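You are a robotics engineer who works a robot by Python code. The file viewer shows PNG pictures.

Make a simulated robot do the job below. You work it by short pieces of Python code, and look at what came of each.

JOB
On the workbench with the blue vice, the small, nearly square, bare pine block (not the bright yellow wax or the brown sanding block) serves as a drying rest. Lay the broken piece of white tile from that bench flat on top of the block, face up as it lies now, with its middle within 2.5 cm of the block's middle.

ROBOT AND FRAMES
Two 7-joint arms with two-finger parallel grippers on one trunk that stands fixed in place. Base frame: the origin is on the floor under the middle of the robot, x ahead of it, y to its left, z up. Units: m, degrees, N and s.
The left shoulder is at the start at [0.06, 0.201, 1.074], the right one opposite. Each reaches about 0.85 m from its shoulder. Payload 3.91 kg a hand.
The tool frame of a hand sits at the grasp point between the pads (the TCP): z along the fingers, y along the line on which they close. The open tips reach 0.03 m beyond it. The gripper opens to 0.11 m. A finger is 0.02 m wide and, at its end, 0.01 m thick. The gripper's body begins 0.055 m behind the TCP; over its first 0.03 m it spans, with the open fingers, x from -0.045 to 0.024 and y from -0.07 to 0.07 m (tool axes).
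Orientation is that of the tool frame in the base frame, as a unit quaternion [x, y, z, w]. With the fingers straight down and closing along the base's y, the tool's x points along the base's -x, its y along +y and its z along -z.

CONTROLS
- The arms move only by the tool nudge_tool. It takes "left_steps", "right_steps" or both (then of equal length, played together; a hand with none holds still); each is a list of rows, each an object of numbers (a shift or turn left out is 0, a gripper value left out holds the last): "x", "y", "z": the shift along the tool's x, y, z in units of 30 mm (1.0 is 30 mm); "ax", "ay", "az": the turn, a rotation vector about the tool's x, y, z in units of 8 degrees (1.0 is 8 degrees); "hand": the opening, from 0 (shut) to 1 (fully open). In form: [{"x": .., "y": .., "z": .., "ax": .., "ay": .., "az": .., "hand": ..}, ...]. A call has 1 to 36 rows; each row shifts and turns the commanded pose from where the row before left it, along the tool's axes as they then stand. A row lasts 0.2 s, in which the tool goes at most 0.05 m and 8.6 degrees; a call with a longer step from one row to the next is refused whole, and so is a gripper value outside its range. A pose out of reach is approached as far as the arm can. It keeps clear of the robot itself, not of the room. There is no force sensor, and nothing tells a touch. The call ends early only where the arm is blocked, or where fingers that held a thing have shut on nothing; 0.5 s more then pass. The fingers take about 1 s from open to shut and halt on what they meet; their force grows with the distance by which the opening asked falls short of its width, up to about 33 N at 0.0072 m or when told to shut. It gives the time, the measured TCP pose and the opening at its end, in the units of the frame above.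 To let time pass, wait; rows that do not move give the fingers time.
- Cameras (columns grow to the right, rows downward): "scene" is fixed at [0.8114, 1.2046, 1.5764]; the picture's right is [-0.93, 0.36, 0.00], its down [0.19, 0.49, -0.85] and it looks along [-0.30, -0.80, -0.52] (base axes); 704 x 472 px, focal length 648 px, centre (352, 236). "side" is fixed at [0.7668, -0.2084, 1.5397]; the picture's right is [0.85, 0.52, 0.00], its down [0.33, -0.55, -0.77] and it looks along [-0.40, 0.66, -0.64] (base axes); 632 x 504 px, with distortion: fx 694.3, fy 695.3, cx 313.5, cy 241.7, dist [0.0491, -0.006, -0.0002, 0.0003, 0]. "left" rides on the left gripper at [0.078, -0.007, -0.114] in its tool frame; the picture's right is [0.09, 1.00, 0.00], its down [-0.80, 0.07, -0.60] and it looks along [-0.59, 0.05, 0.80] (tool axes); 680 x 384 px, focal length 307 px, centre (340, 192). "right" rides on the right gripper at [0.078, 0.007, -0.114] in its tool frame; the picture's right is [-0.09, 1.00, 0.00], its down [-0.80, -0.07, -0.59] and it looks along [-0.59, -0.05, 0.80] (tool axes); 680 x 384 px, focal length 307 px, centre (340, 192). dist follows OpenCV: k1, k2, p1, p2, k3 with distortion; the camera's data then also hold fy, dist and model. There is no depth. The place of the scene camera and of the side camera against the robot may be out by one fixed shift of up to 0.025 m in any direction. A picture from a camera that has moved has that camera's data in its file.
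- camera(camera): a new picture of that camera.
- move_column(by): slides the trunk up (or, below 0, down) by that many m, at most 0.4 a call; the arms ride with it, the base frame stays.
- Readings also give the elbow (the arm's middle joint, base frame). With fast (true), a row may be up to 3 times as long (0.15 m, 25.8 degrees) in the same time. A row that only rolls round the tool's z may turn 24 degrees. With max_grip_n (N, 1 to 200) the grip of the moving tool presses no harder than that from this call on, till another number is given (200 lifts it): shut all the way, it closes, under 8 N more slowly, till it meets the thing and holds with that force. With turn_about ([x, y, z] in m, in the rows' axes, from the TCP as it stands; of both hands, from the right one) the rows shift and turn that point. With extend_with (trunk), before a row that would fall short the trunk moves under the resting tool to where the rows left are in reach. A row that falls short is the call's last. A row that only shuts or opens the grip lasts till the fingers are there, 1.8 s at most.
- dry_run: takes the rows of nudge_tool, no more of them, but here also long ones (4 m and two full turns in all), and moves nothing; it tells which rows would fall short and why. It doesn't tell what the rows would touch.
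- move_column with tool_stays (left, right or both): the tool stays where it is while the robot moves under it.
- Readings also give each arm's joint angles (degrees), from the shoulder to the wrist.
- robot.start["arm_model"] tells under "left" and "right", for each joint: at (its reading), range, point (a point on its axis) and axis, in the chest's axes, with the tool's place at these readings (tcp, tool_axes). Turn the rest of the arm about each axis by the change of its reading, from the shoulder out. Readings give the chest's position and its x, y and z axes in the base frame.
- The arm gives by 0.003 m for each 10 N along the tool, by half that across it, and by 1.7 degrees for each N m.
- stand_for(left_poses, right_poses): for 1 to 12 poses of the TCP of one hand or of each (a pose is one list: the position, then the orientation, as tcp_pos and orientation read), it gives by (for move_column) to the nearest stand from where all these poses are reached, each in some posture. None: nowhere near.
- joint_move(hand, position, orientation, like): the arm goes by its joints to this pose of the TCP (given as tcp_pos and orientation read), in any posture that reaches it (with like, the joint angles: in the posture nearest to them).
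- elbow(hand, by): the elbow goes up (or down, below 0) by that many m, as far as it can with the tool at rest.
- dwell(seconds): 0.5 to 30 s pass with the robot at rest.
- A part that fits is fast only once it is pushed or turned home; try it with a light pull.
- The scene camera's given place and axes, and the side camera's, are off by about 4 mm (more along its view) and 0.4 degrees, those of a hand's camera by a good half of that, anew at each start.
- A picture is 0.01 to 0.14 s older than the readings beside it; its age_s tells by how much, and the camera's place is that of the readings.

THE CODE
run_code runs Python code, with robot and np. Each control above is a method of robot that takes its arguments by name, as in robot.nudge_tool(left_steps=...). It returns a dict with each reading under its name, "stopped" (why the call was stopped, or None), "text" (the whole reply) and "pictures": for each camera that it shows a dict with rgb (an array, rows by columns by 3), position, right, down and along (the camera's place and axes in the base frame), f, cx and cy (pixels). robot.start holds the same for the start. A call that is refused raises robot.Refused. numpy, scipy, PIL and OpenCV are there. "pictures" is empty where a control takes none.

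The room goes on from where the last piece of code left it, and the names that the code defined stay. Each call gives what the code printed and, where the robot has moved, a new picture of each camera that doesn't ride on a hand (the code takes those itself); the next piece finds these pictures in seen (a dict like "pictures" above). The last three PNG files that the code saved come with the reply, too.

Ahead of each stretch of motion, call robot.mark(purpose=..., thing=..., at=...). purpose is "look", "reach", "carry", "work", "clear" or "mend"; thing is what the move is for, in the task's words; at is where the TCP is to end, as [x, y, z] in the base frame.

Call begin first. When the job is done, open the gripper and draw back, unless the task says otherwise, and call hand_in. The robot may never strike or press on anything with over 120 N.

Request:
begin()

```text
The code runs in /workdir/runs/start0.
t: 0.0
left_tcp_pos: [0.336, 0.3778, 1.1072]
left_orientation: [0.0, 1.0, 0.0, -0.001]
left_grip_width: 0.1101
left_joint angles: [15.3, -3.6, -1.5, 103.1, -19.9, 75.4, -12.7]
left_elbow: [0.0405, 0.3111, 1.3941]
right_tcp_pos: [0.3716, 0.0656, 1.1853]
right_orientation: [0.0, 1.0, -0.001, -0.001]
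right_grip_width: 0.1099
right_joint angles: [-51.4, 31.0, -3.5, 74.6, -11.4, 89.6, 49.8]
right_elbow: [0.1678, -0.1713, 1.3928]
trunk travel left (down, up): [-0.518, 0.072]
chest position: [0.0007, -0.001, 1.0742]
chest axes: [[1.0, 0.0, -0.0012], [0.0, 1.0, -0.001], [0.0012, 0.001, 1.0]]
at 0 s; pictures: scene, side
```

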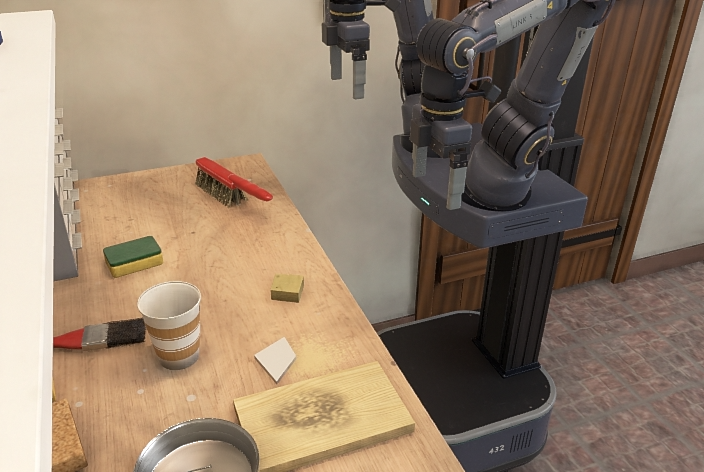

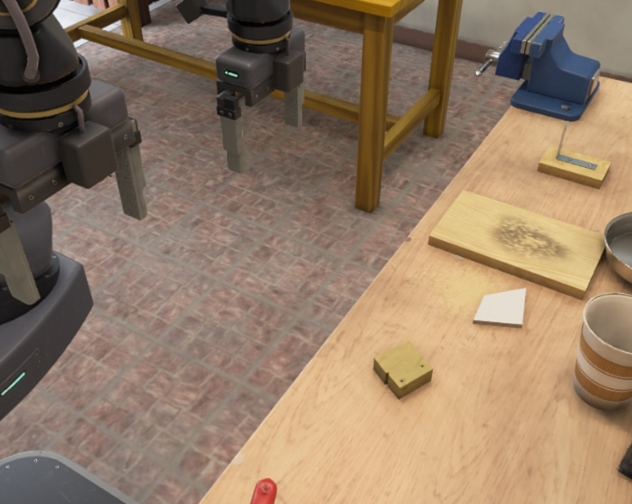

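```python
from PIL import Image
import cv2
print(robot.start.keys())
P={}
for c in ['scene','side','left','right']:
    r=robot.camera(camera=c)
    p=r['pictures'][c]; P[c]=p
    print(c,{k:v for k,v in p.items() if k!='rgb'})
    Image.fromarray(p['rgb']).save(f'{c}0.png')
def up(p,box,s,name):
    im=Image.fromarray(p['rgb']).crop(box); im=im.resize((im.width*s,im.height*s),Image.BICUBIC); im.save(name)
up(P['left'],(0,0,680,384),2,'l.png')
up(P['right'],(0,0,680,384),2,'r.png')
up(P['side'],(340,250,580,430),5,'s.png')
print(robot.start['arm_model'])
```

```text
dict_keys(['stopped', 'text', 't', 'left_tcp_pos', 'left_orientation', 'left_grip_width', 'left_joint angles', 'left_elbow', 'right_tcp_pos', 'right_orientation', 'right_grip_width', 'right_joint angles', 'right_elbow', 'trunk travel left (down, up)', 'chest position', 'chest axes', 'pictures', 'arm_model'])
scene {'position': array([0.8114, 1.2046, 1.5764]), 'right': array([-0.9343,  0.3566,  0.    ]), 'down': array([ 0.1859,  0.487 , -0.8534]), 'along': array([-0.3043, -0.7973, -0.5212]), 'f': 648.4, 'cx': 352.0, 'cy': 236.0, 'age_s': 0.097}
side {'position': array([ 0.7668, -0.2084,  1.5397]), 'right': array([0.8549, 0.5187, 0.    ]), 'down': array([ 0.3318, -0.5468, -0.7687]), 'along': array([-0.3987,  0.6572, -0.6396]), 'f': 694.3, 'cx': 313.5, 'cy': 241.7, 'fy': 695.3, 'dist': array([ 0.0491, -0.006 , -0.0002,  0.0003,  0.    ]), 'model': 'radial', 'age_s': 0.075}
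left {'position': array([0.257 , 0.3723, 1.2215]), 'right': array([-8.780e-02,  9.961e-01, -9.000e-04]), 'down': array([0.8012, 0.0711, 0.5942]), 'along': array([ 0.592 ,  0.0515, -0.8043]), 'f': 307.0, 'cx': 340.0, 'cy': 192.0, 'age_s': 0.036}
right {'position': array([0.2951, 0.0725, 1.299 ]), 'right': array([ 8.850e-02,  9.961e-01, -1.000e-04]), 'down': array([ 0.8018, -0.0712,  0.5933]), 'along': array([ 0.591 , -0.0525, -0.8049]), 'f': 307.0, 'cx': 340.0, 'cy': 192.0, 'age_s': 0.041}
{'left': {'at': [15.3, -3.63, -1.55, 103.07, -19.92, 75.4, -12.67], 'range': [[-129.0, 129.0], [-84.0, 118.0], [-147.0, 147.0], [2.0, 152.0], [-164.0, 164.0], [-115.0, 115.0], [-172.0, 172.0]], 'point': [[0.0589, 0.1453, -0.1508], [0.0587, 0.2004, 0.0005], [0.0524, 0.2334, 0.0962], [0.0377, 0.3104, 0.3194], [0.132, 0.3316, 0.2944], [0.3324, 0.3767, 0.2412], [0.3325, 0.3767, 0.1712]], 'axis': [[-0.0011, 0.342, 0.9397], [-0.2635, 0.9064, -0.3302], [0.0622, -0.3256, -0.9435], [-0.2894, 0.8988, -0.3293], [-0.9445, -0.2123, 0.2506], [-0.2192, 0.9757, 0.0006], [-0.0014, -0.001, 1.0]], 'slides': [False, False, False, False, False, False, False], 'tcp': [0.3327, 0.3769, 0.0362], 'tool_axes': [[-1.0, 0.0001, -0.0014], [0.0001, 1.0, 0.001], [0.0014, 0.001, -1.0]]}, 'right': {'at': [-51.43, 31.0, -3.52, 74.6, -11.4, 89.62, 49.8], 'range': [[-129.0, 129.0], [-84.0, 118.0], [-147.0, 147.0], [2.0, 152.0], [-164.0, 164.0], [-115.0, 115.0], [-172.0, 172.0]], 'point': [[0.0589, -0.1471, -0.151], [0.0587, -0.2025, 0.0001], [0.0912, -0.194, 0.0958], [0.1669, -0.1742, 0.3191], [0.2314, -0.098, 0.3186], [0.3684, 0.064, 0.3175], [0.3685, 0.0641, 0.2475]], 'axis': [[0.0011, 0.3438, -0.9391], [-0.7821, 0.5855, 0.2134], [0.32, 0.0835, 0.9437], [-0.7478, 0.6338, 0.1975], [0.6458, 0.7635, -0.0052], [-0.7635, 0.6458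, -0.0001], [0.0011, 0.0011, -1.0]], 'slides': [False, False, False, False, False, False, False], 'tcp': [0.3686, 0.0642, 0.1125], 'tool_axes': [[-1.0, 0.0004, -0.0011], [0.0004, 1.0, 0.0011], [0.0011, 0.0011, -1.0]]}}
at 0 s; pictures: l.png, r.png, s.png
```

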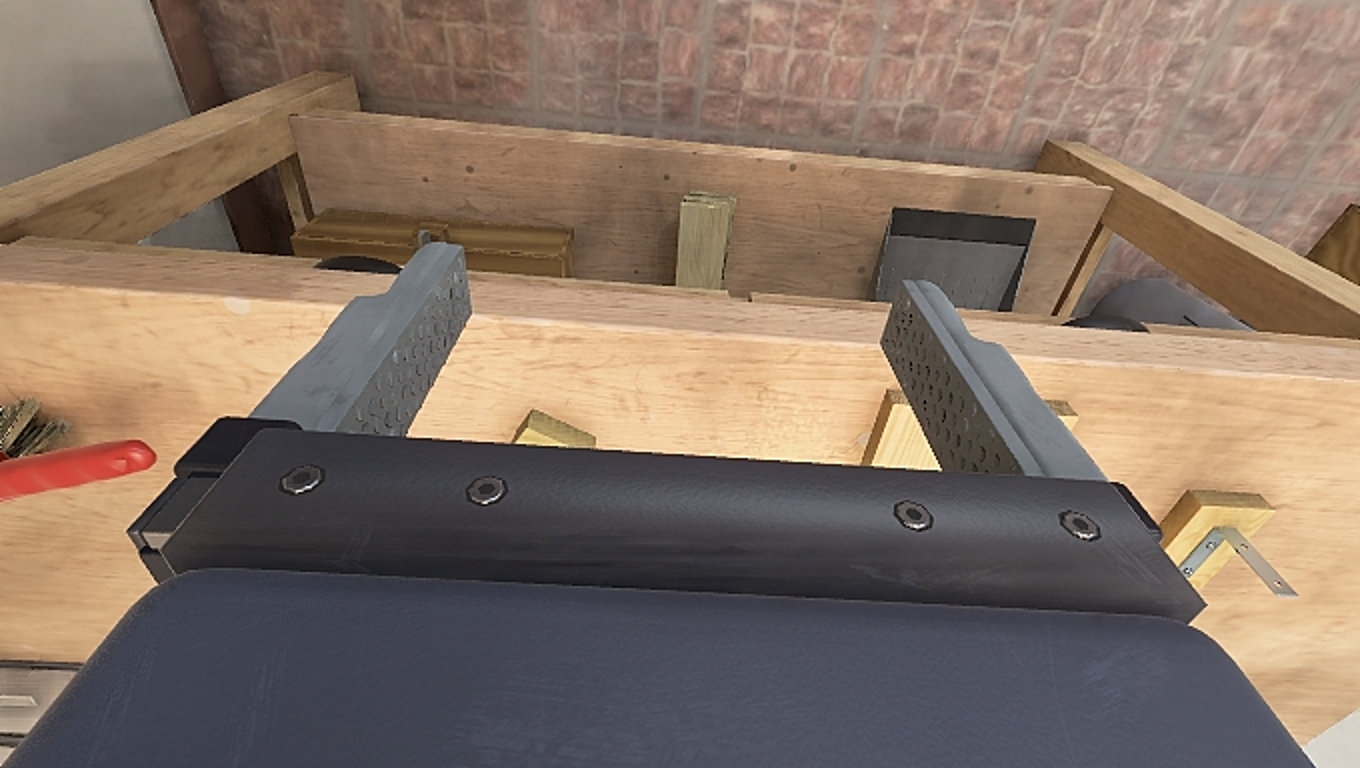

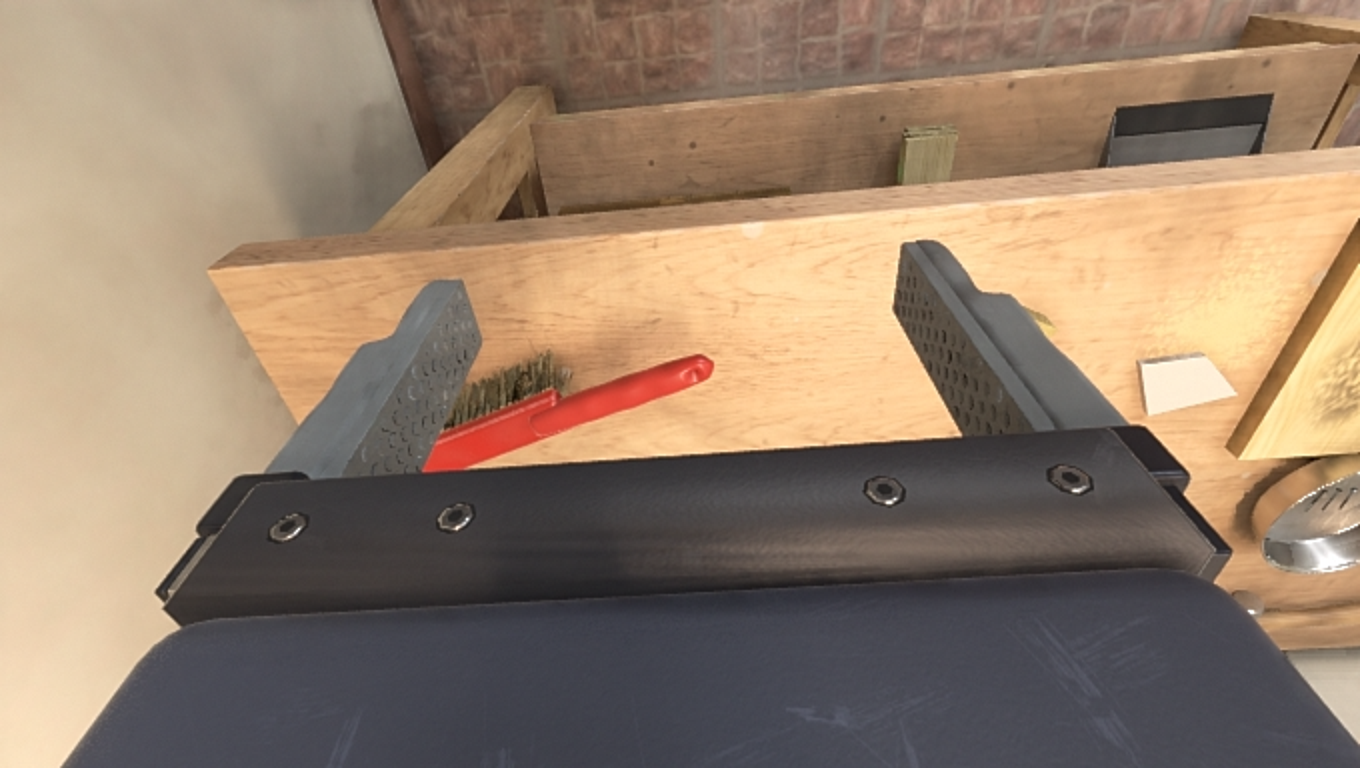

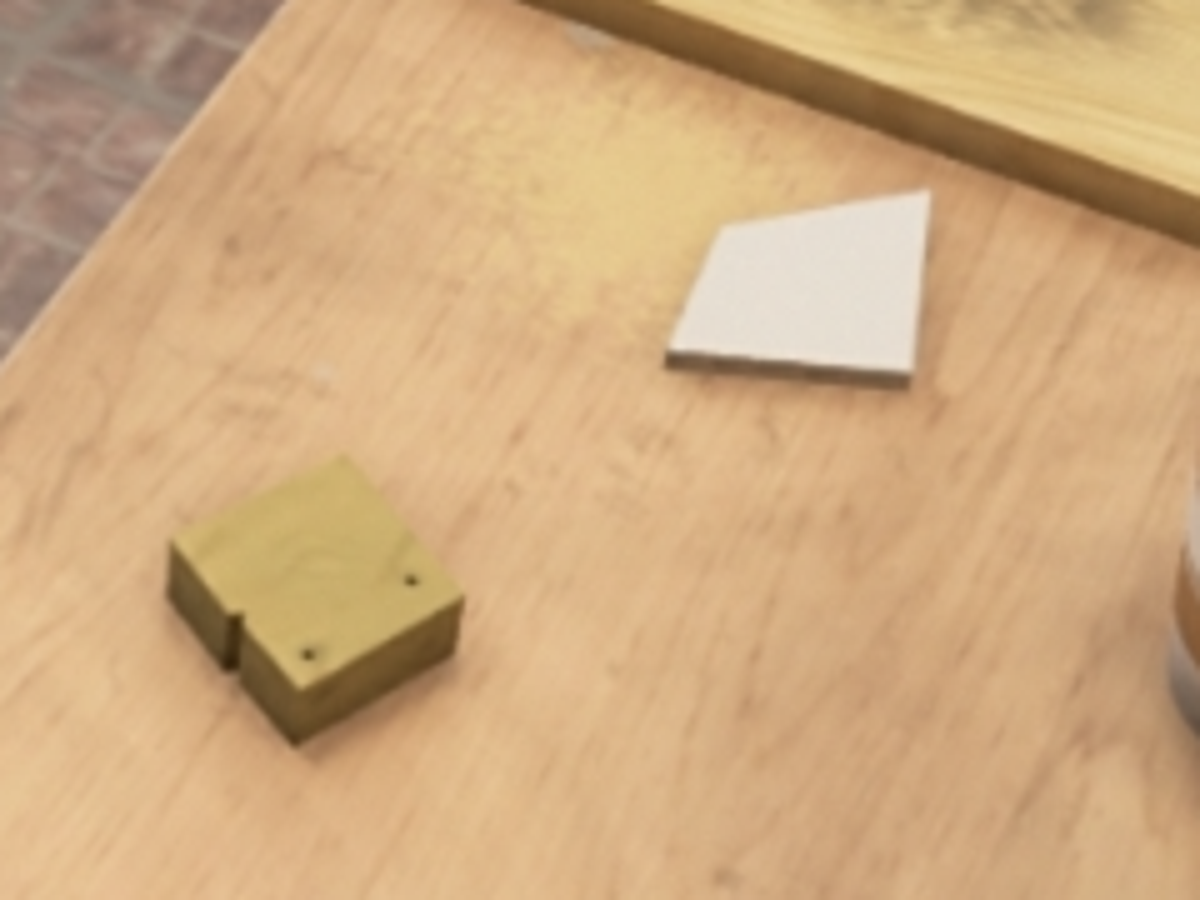

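```python
up(P['scene'],(230,255,350,395),8,'a.png')
up(P['right'],(540,140,660,240),10,'b.png')
up(P['scene'],(0,130,480,472),3,'c.png')
```

```text
at 0 s; pictures: a.png, b.png, c.png
```

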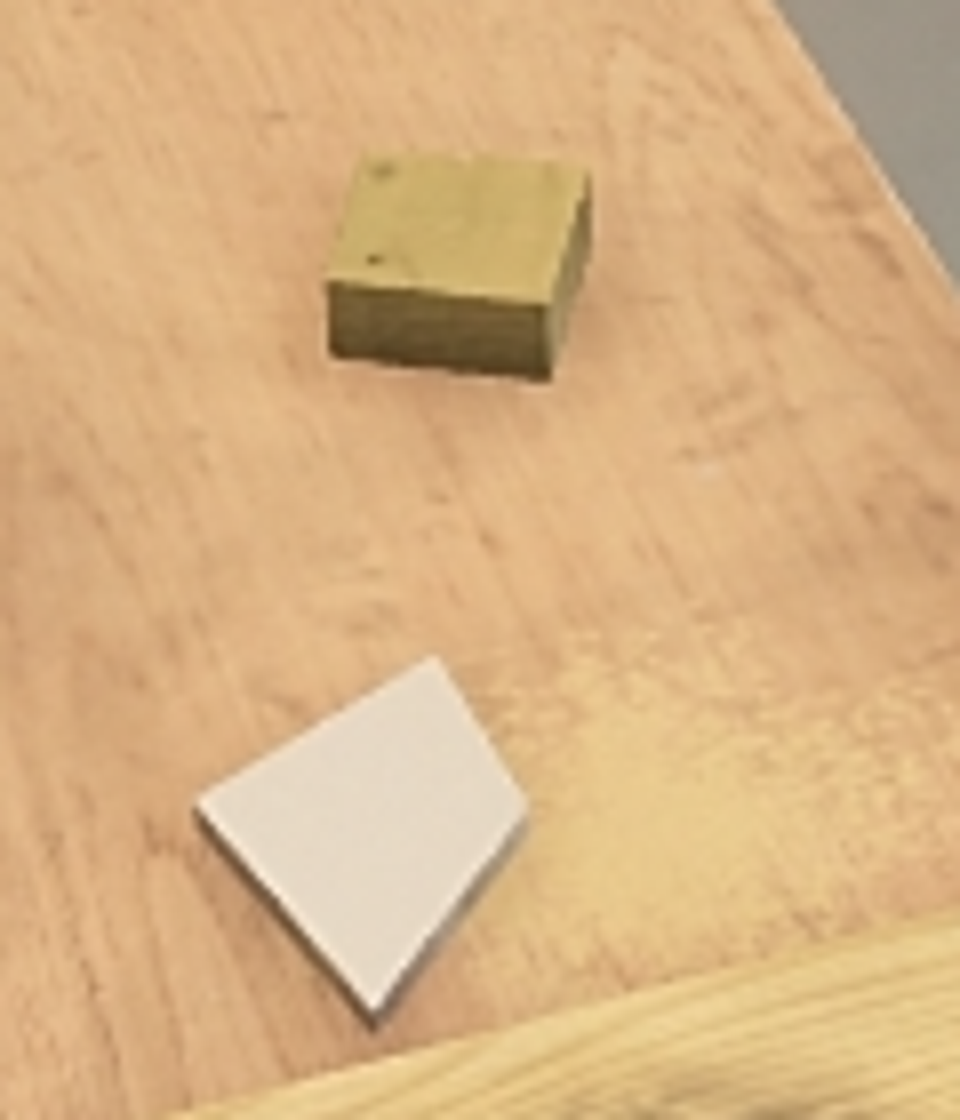

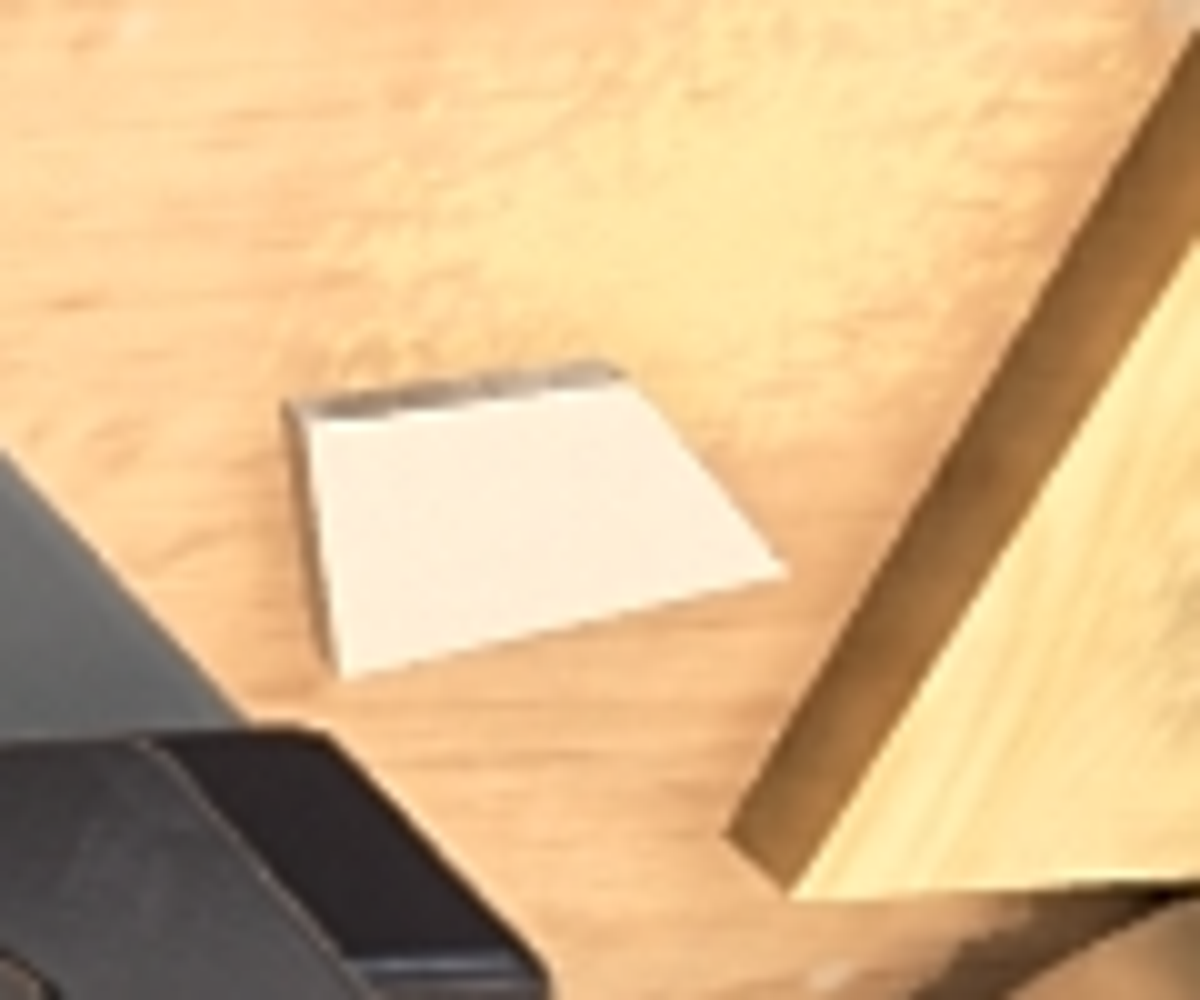

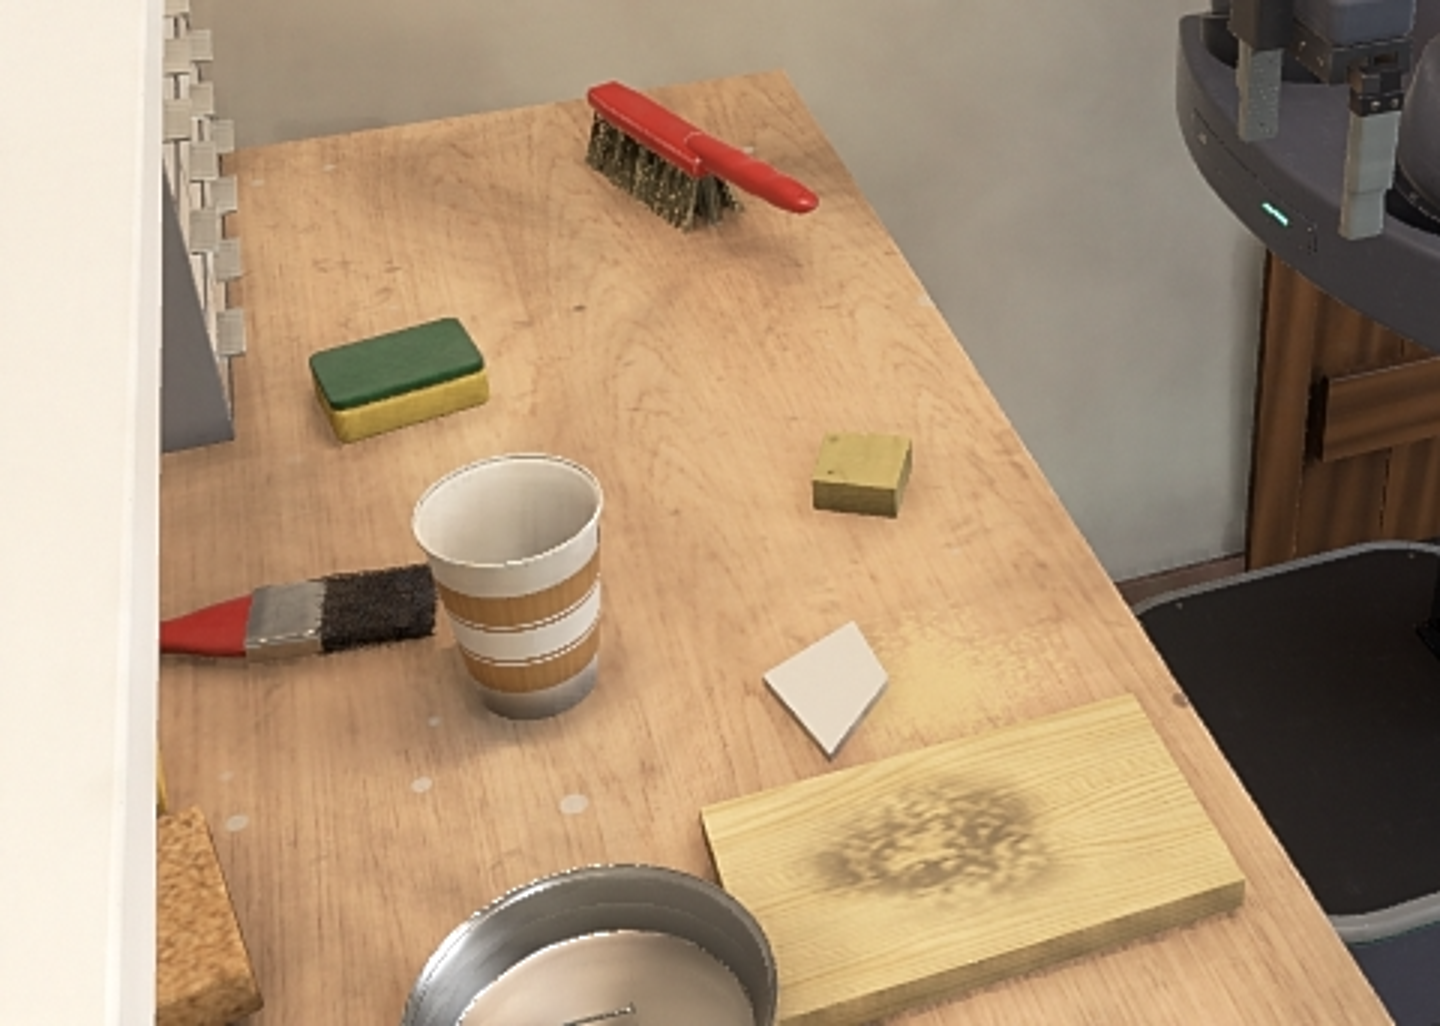

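```python
from scipy.spatial.transform import Rotation as R
from scipy.optimize import least_squares
np.set_printoptions(precision=4,suppress=True)
def ray(p,uv):
    fx=p['f']; fy=p.get('fy',fx)
    if 'dist' in p:
        K=np.array([[fx,0,p['cx']],[0,fy,p['cy']],[0,0,1]])
        x,y=cv2.undistortPoints(np.array([[uv]],float),K,np.array(p['dist']))[0,0]
    else: x,y=(uv[0]-p['cx'])/fx,(uv[1]-p['cy'])/fy
    d=p['along']+x*p['right']+y*p['down']; return np.array(p['position']),d/np.linalg.norm(d)
def proj(p,X,off=0):
    d=np.array(X)-p['position']-off
    x,y=d@p['right']/(d@p['along']),d@p['down']/(d@p['along'])
    if 'dist' in p:
        k1,k2,p1,p2,k3=p['dist']; r2=x*x+y*y; s=1+k1*r2+k2*r2*r2+k3*r2**3
        x,y=x*s+2*p1*x*y+p2*(r2+2*x*x),y*s+p1*(r2+2*y*y)+2*p2*x*y
    return np.array([p['cx']+p['f']*x,p['cy']+p.get('fy',p['f'])*y])
def tri(rs):
    A=np.zeros((3,3));b=np.zeros(3)
    for o,d in rs:
        M=np.eye(3)-np.outer(d,d);A+=M;b+=M@o
    X=np.linalg.solve(A,b)
    return X,[np.linalg.norm(np.cross(X-o,d)) for o,d in rs]
def onz(p,uv,z,off=0):
    o,d=ray(p,uv);o=o+off; return o+d*(z-o[2])/d[2]
sd=lambda u,v:(340+u/5,250+v/5)
sc=lambda u,v:(230+u/8,255+v/8)
rt=lambda u,v:(540+u/10,140+v/10)
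obs={'A':dict(side=sd(668,351),scene=sc(436,655),right=rt(308,422)),
'B':dict(side=sd(722,227),scene=sc(528,802),right=rt(627,380)),
'C':dict(side=sd(931,189),scene=sc(375,1012),right=rt(790,573)),
'D':dict(side=sd(912,373),scene=sc(195,803),right=rt(343,681)),
'b1':dict(side=sd(172,540),scene=sc(590,165)),
'b2':dict(side=sd(343,455),scene=sc(550,303)),
'b3':dict(side=sd(465,597),scene=sc(329,279)),
'b4':dict(side=sd(300,690),scene=sc(366,153)),
'h1':dict(side=sd(410,580),scene=sc(376,260)),
'h2':dict(side=sd(308,654),scene=sc(380,170)),
'brd':dict(side=(585,292),scene=(702/3,130+808/3),right=rt(790,897)),
}
for k,o in obs.items():
    print(k,*tri([ray(P[c],o[c]) for c in ['side','scene']]))
    if 'right' in o: print('   ',*tri([ray(P[c],o[c]) for c in o]))
up(P['left'],(230,170,330,250),10,'a.png')
up(P['side'],(200,60,330,190),8,'b.png')
up(P['scene'],(310,20,490,220),6,'c.png')
```

```text
A [0.6245 0.42   0.9007] [np.float64(0.002750846686272026), np.float64(0.0027508466862719333)]
    [0.6192 0.4206 0.8939] [np.float64(0.005100258292258491), np.float64(0.008782367131522766), np.float64(0.010713033205194044)]
B [0.6202 0.4689 0.9014] [np.float64(0.002595723271546967), np.float64(0.002595723271546878)]
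    [0.6149 0.469  0.8945] [np.float64(0.005822331835064751), np.float64(0.008328230545038857), np.float64(0.010743233059749726)]
C [0.6621 0.5124 0.9005] [np.float64(0.0028607232043049284), np.float64(0.0028607232043047176)]
    [0.6576 0.5128 0.894 ] [np.float64(0.00524111974170157), np.float64(0.008098261142116278), np.float64(0.01003381400192553)]
D [0.6793 0.4452 0.9002] [np.float64(0.0030279106378006135), np.float64(0.003027910637800544)]
    [0.675  0.4459 0.8939] [np.float64(0.004495527014065655), np.float64(0.008390463953111221), np.float64(0.009799875618778344)]
b1 [0.5512 0.2879 0.9153] [np.float64(0.002466073538209202), np.float64(0.002466073538209359)]
b2 [0.574  0.3333 0.9146] [np.float64(0.0027191166769090715), np.float64(0.002719116676909055)]
b3 [0.6162 0.3084 0.9148] [np.float64(0.002524894020770798), np.float64(0.0025248940207706527)]
b4 [0.5958 0.2646 0.9146] [np.float64(0.00289097142586453), np.float64(0.0028909714258646413)]
h1 [0.6043 0.3057 0.9154] [np.float64(0.003267630562554323), np.float64(0.0032676305625546436)]
h2 [0.5942 0.2736 0.9158] [np.float64(0.0037233540646007834), np.float64(0.003723354064600813)]
brd [0.7299 0.5344 0.9094] [np.float64(0.0022573175696030965), np.float64(0.0022573175696030635)]
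    [0.7259 0.5355 0.903 ] [np.float64(0.004646493848223524), np.float64(0.007856055092092138), np.float64(0.010029093347128263)]
at 0 s; pictures: a.png, b.png, c.png
```

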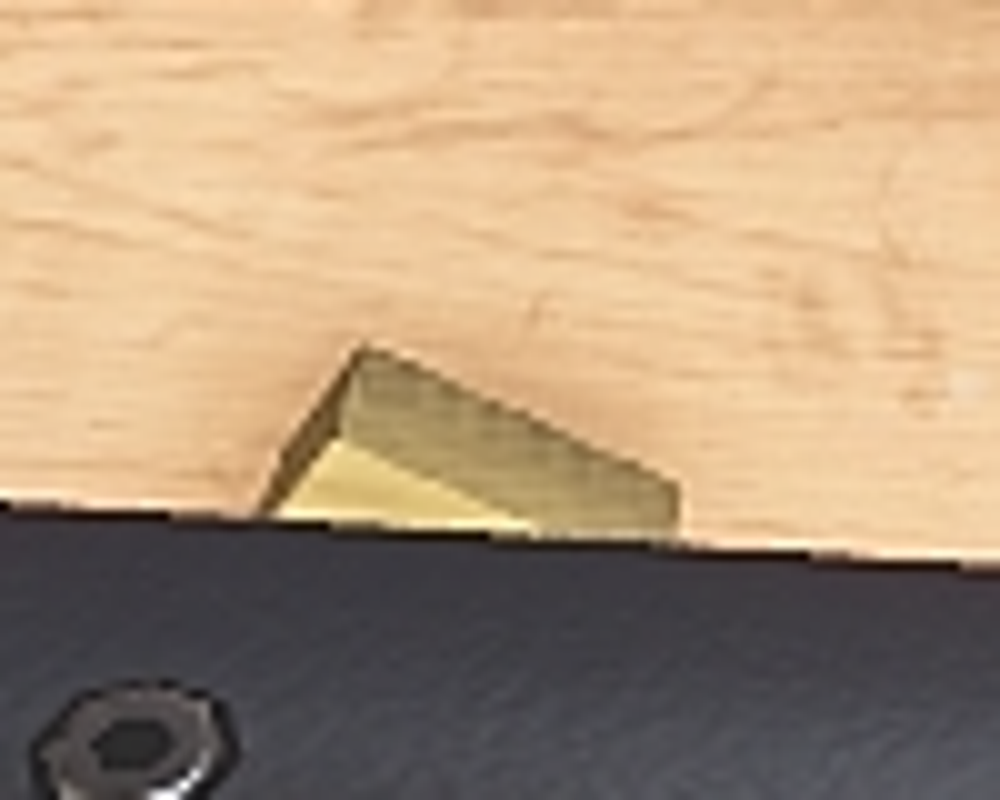

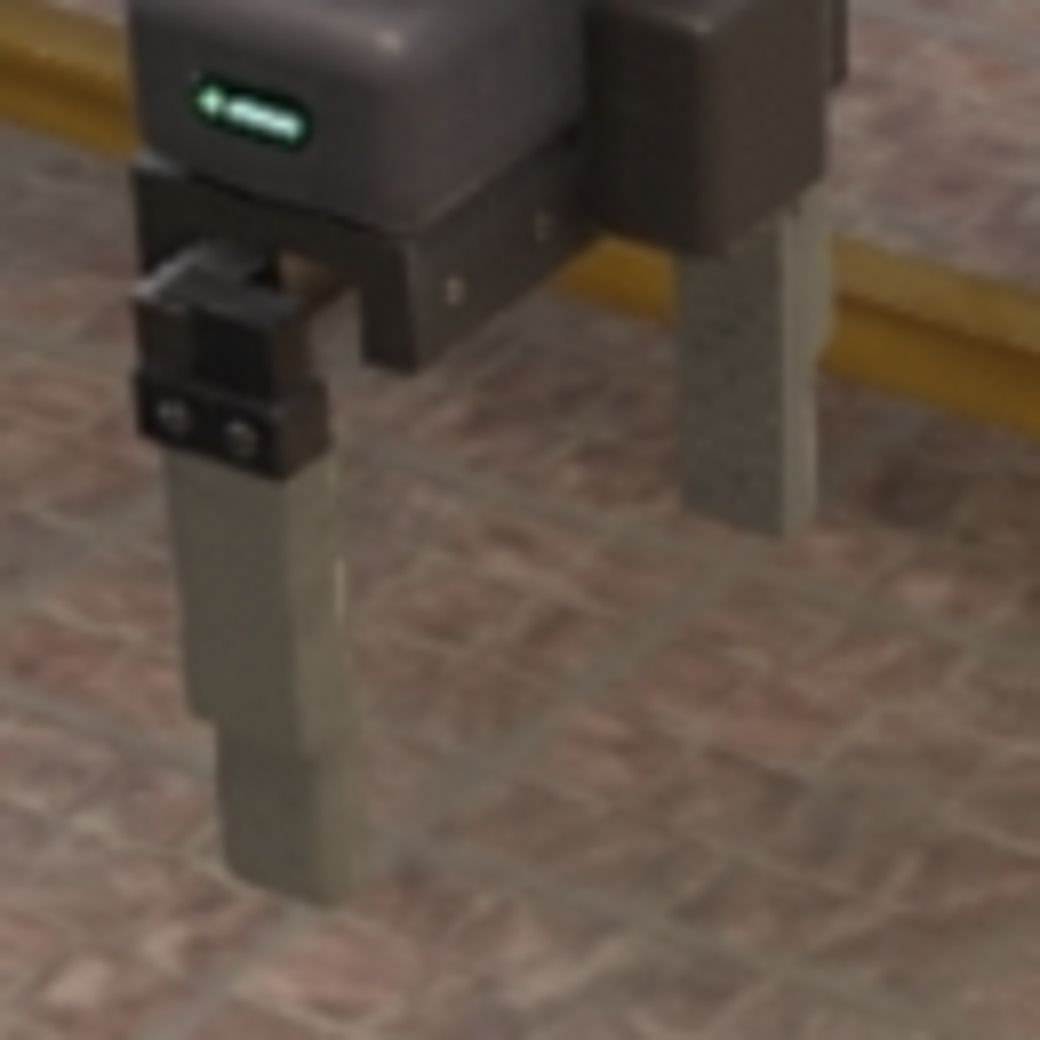

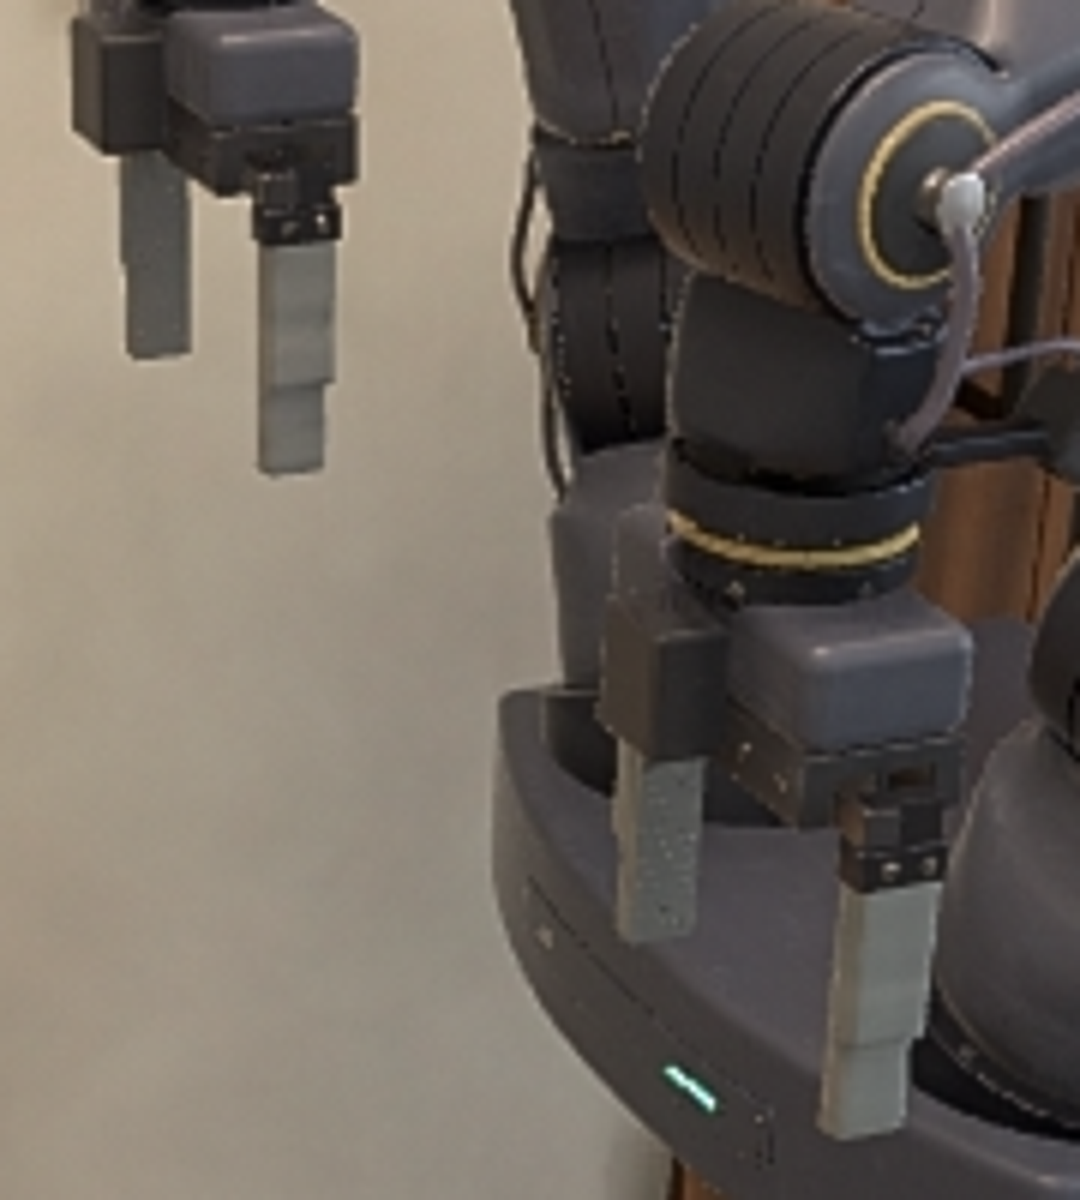

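```python
S0=robot.start
L=np.array(S0['left_tcp_pos']);Rr=np.array(S0['right_tcp_pos'])
s2=lambda u,v:(200+u/8,60+v/8)
c2=lambda u,v:(310+u/6,20+v/6)
known=[('side',s2(272,888),L+[0,-.064,-.03]),('side',s2(732,526),L+[0,.055,-.03]),
('scene',c2(662,939),L+[0,-.055,-.03]),('scene',c2(870,1135),L+[0,.064,-.03]),
('scene',c2(161,356),Rr+[0,-.055,-.03]),('scene',c2(294,473),Rr+[0,.064,-.03]),
('side',(131,215.5),Rr+[0,.055,-.03])]
for c,uv,X in known: print(c,uv,proj(P[c],X))
lf=lambda u,v:(230+u/10,170+v/10)
obs['b1']['left']=lf(338,440)
obs['b1b']=dict(left=lf(363,343),side=sd(168,596),scene=sc(590,238))
obs['b2b']=dict(left=lf(681,485),scene=sc(550,381))
obs['b3b']=dict(side=sd(456,652),scene=sc(331,355))
obs['Ab']=dict(side=sd(666,368),right=rt(283,400))
obs['Db']=dict(side=sd(909,389),scene=sc(196,822))
def adj(p,d):
    q=dict(p);Q=R.from_rotvec(d[3:]).as_matrix()
    q['position']=p['position']+d[:3]
    for k in['right','down','along']:q[k]=Q@p[k]
    return q
def bundle(P,obs,known):
    cams=list(P);names=list(obs)
    X0=np.array([tri([ray(P[c],o[c]) for c in o])[0] for o in obs.values()])
    def unpack(x):
        sh=x[:3];D=x[3:27].reshape(4,6);X=x[27:].reshape(-1,3)
        Q={}
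        for c in cams:
            i=[j for j,n in enumerate(['scene','side','left','right']) if c.startswith(n)][0]
            d=D[i].copy()
            if i<2: d[:3]+=sh
            else:
                M=np.array([P[c]['right'],P[c]['down'],P[c]['along']]).T
                d=np.r_[M@d[:3],M@d[3:]]
            Q[c]=adj(P[c],d)
        return sh,D,X,Q
    def f(x):
        sh,D,X,Q=unpack(x)
        r=[sh/0.015,(D[:2,:3]/0.004).ravel(),(D[:2,3:]/np.radians(.35)).ravel(),(D[2:,:3]/0.002).ravel(),(D[2:,3:]/np.radians(.2)).ravel()]
        for n,Xi in zip(names,X):
            for c,uv in obs[n].items(): r.append((proj(Q[c],Xi)-uv)/0.5)
        for c,uv,Xi in known: r.append((proj(Q[c],Xi)-uv)/1.0)
        return np.concatenate(r)
    s=least_squares(f,np.r_[np.zeros(27),X0.ravel()],x_scale=0.01)
    sh,D,X,Q=unpack(s.x);cov=np.linalg.inv(s.jac.T@s.jac);sg=np.sqrt(np.diag(cov))[27:].reshape(-1,3)
    print('cost',s.cost,'shift',sh);print(D)
    for n,Xi,g in zip(names,X,sg):print(n,Xi,g)
    return dict(zip(names,X)),Q
X,Q=bundle(P,obs,known)
for a,b in['AB','BC','CD','DA']:
    d=X[b]-X[a];print(a,b,np.linalg.norm(d),np.degrees(np.arctan2(d[1],d[0])))
```

```text
side (234.0, 171.0) [229.9849 179.0652]
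side (291.5, 125.75) [285.5866 133.6025]
scene (420.3333333333333, 176.5) [427.9162 182.2765]
scene (455.0, 209.16666666666666) [462.1877 214.3383]
scene (336.8333333333333, 79.33333333333334) [344.6107  85.0526]
scene (359.0, 98.83333333333333) [366.7636 104.2652]
side (131, 215.5) [125.5259 224.197 ]
cost 8.446801043001416 shift [-0.0089  0.0003 -0.0098]
[[-0.0003  0.0001  0.0003  0.0028  0.0012 -0.0039]
 [-0.0003 -0.0001 -0.001  -0.0015 -0.0034  0.0008]
 [-0.0014  0.0004 -0.0003 -0.0007 -0.0019 -0.    ]
 [ 0.0002  0.001   0.0005 -0.0002 -0.0009  0.0008]]
A [0.6135 0.4216 0.8868] [0.0015 0.0016 0.0017]
B [0.6093 0.47   0.8874] [0.0015 0.0016 0.0017]
C [0.6517 0.5134 0.8871] [0.0016 0.0018 0.0018]
D [0.6688 0.4463 0.8871] [0.0016 0.0017 0.0018]
b1 [0.5402 0.2895 0.9012] [0.0012 0.0013 0.0015]
b2 [0.5629 0.3347 0.9006] [0.0013 0.0014 0.0016]
b3 [0.6054 0.3097 0.9009] [0.0014 0.0015 0.0016]
b4 [0.5847 0.2659 0.9005] [0.0014 0.0014 0.0016]
h1 [0.5931 0.307  0.9015] [0.0014 0.0015 0.0016]
h2 [0.5827 0.2749 0.9019] [0.0014 0.0014 0.0016]
brd [0.7197 0.5355 0.8965] [0.0018 0.0019 0.0019]
b1b [0.5402 0.2892 0.8809] [0.0013 0.0013 0.0016]
b2b [0.5635 0.3345 0.8799] [0.0014 0.0015 0.0018]
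b3b [0.6057 0.3098 0.8809] [0.0015 0.0015 0.0017]
Ab [0.6138 0.4225 0.8794] [0.0015 0.0019 0.002 ]
Db [0.669  0.4459 0.8816] [0.0016 0.0018 0.0018]
A B 0.0486384491768073 94.976384559324
B C 0.06064517433064619 45.69620949122111
C D 0.06928393863786018 -75.64778474150351
D A 0.06059041152153513 -155.911290228284
at 0 s; pictures: none, as the robot has not moved
```

```python
def centroid(p):
    p=np.array(p)[:,:2];q=np.roll(p,-1,0);c=p[:,0]*q[:,1]-q[:,0]*p[:,1]
    return ((p+q)*c[:,None]).sum(0)/(3*c.sum())
tc=centroid([X[k] for k in 'ABCD']);bc=np.mean([X[k] for k in['b1','b2','b3','b4']],0);print(tc,bc)
# cup rim fit
rim={'scene':[(413/3,130+520/3),(603/3,130+500/3),(520/3,130+455/3),(495/3,130+566/3)],'side':[(581,316),(612,293),(620,352),(590,299)]}
def f(x):
    return [np.linalg.norm(onz(Q[c],uv,x[2])[:2]-x[:2])-x[3] for c in rim for uv in rim[c]]
s=least_squares(f,[.77,.42,.99,.04]);print('cup',s.x,s.fun)
def ori(yaw): # yaw of tool y in base
    a=np.radians(yaw);y=np.array([np.cos(a),np.sin(a),0]);z=np.array([0,0,-1.]);return R.from_matrix(np.c_[np.cross(y,z),y,z])
def rows_from(p0,R0,poses):
    rows=[];p=np.array(p0,float);Rc=R0
    for pos,Rn,h in poses:
        d=Rc.inv().apply(np.array(pos)-p)/0.03;w=np.degrees((Rc.inv()*Rn).as_rotvec())/8
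        r=dict(x=d[0],y=d[1],z=d[2],ax=w[0],ay=w[1],az=w[2]);r={k:float(v) for k,v in r.items()}
        if h is not None:r['hand']=float(h)
        rows.append(r);p=np.array(pos,float);Rc=Rn
    return rows
def bez(pts,t):
    pts=[np.array(p,float) for p in pts]
    while len(pts)>1: pts=[a*(1-t)+b*t for a,b in zip(pts[:-1],pts[1:])]
    return pts[0]
def slerp(Ra,Rb,t): return Ra*R.from_rotvec((Ra.inv()*Rb).as_rotvec()*t)
def ease(n,r=2):
    v=np.array([min(1,(i+1)/(r+1),(n-i)/(r+1)) for i in range(n)]);return np.cumsum(v)/v.sum()
yaw=9.7;u=np.array([-np.sin(np.radians(yaw)),np.cos(np.radians(yaw))])
g=tc+0.002*u
R0=R.from_quat(S0['left_orientation']);Rg=ori(yaw)
hov=np.r_[g,0.955]
poses=[(bez([L,[0.50,0.43,1.07],[g[0]-.015,g[1],1.02],hov],t),slerp(R0,Rg,min(1,t/0.9)),1-0.25*min(1,t/0.8)) for t in ease(13)]
rows=rows_from(L,R0,poses)
print(np.array([p[0] for p in poses]))
print(robot.dry_run(left_steps=rows_from(L,R0,poses+[(np.r_[g,.911],Rg,None),(np.r_[g,.96],Rg,None),(np.r_[bc[:2],.96],Rg,None),(np.r_[bc[:2],.93],Rg,None)]))['text'])
```

```text
[0.6377 0.4632] [0.5733 0.2999 0.9008]
cup [0.7755 0.3999 0.9907 0.0453] [ 0.0005 -0.0008 -0.0006 -0.0003  0.0012  0.0001 -0.0003  0.0002]
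[[0.3508 0.3825 1.1038]
 [0.3796 0.3916 1.0967]
 [0.4209 0.4045 1.0856]
 [0.4596 0.4163 1.0739]
 [0.4952 0.4271 1.0614]
 [0.5277 0.4367 1.0483]
 [0.5565 0.4451 1.0345]
 [0.5816 0.4521 1.0201]
 [0.6025 0.4577 1.0049]
 [0.6189 0.4618 0.989 ]
 [0.6307 0.4643 0.9724]
 [0.6357 0.4651 0.9609]
 [0.6374 0.4652 0.955 ]]
every row is in reach
at 0 s; pictures: scene, side
```

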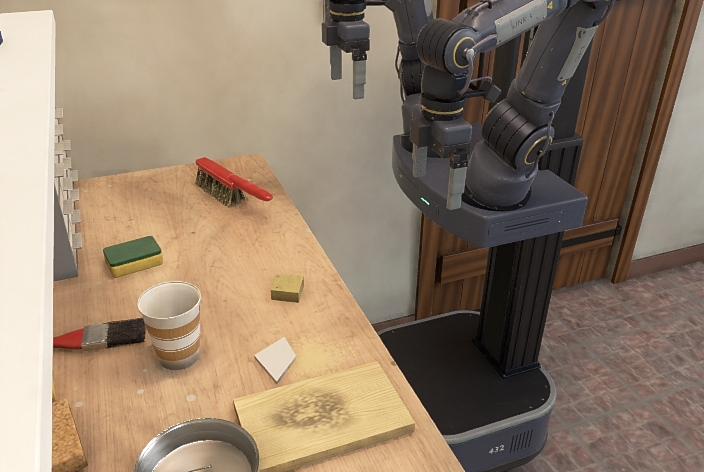

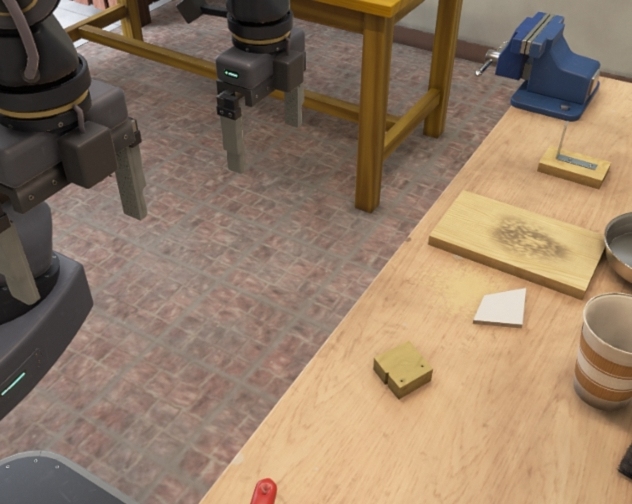

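```python
robot.mark(purpose='reach',thing='broken piece of white tile',at=[float(v) for v in hov])
r=robot.nudge_tool(left_steps=rows);print(r['text'])
P1={c:robot.camera(camera=c)['pictures'][c] for c in['left','side','scene','right']}
up(P1['left'],(0,0,680,384),2,'a.png')
up(P1['side'],(430,190,590,350),6,'b.png')
up(P1['scene'],(205,255,345,395),7,'c.png')
```

```text
t: 3.7
left_tcp_pos: [0.6364, 0.4662, 0.9581]
left_orientation: [0.644, 0.765, 0.002, 0.003]
left_grip_width: 0.0818
left_joint angles: [22.0, 62.7, 6.7, 23.7, -24.7, 86.6, -99.7]
left_elbow: [0.3365, 0.36, 1.184]
right_tcp_pos: [0.3718, 0.0654, 1.1852]
right_orientation: [0.0, 1.0, -0.002, -0.001]
right_grip_width: 0.1099
right_joint angles: [-51.5, 30.9, -3.5, 74.8, -11.4, 89.7, 49.9]
right_elbow: [0.1686, -0.1768, 1.3904]
left joints allow a turn about the tool's z of: [70.0, -280.0]
trunk travel left (down, up): [-0.518, 0.072]
chest position: [0.0024, 0.001, 1.0747]
chest axes: [[1.0, 0.0, -0.0022], [0.0, 1.0, -0.0011], [0.0022, 0.0011, 1.0]]
at 4 s; pictures: scene, side, a.png, b.png, c.png
```

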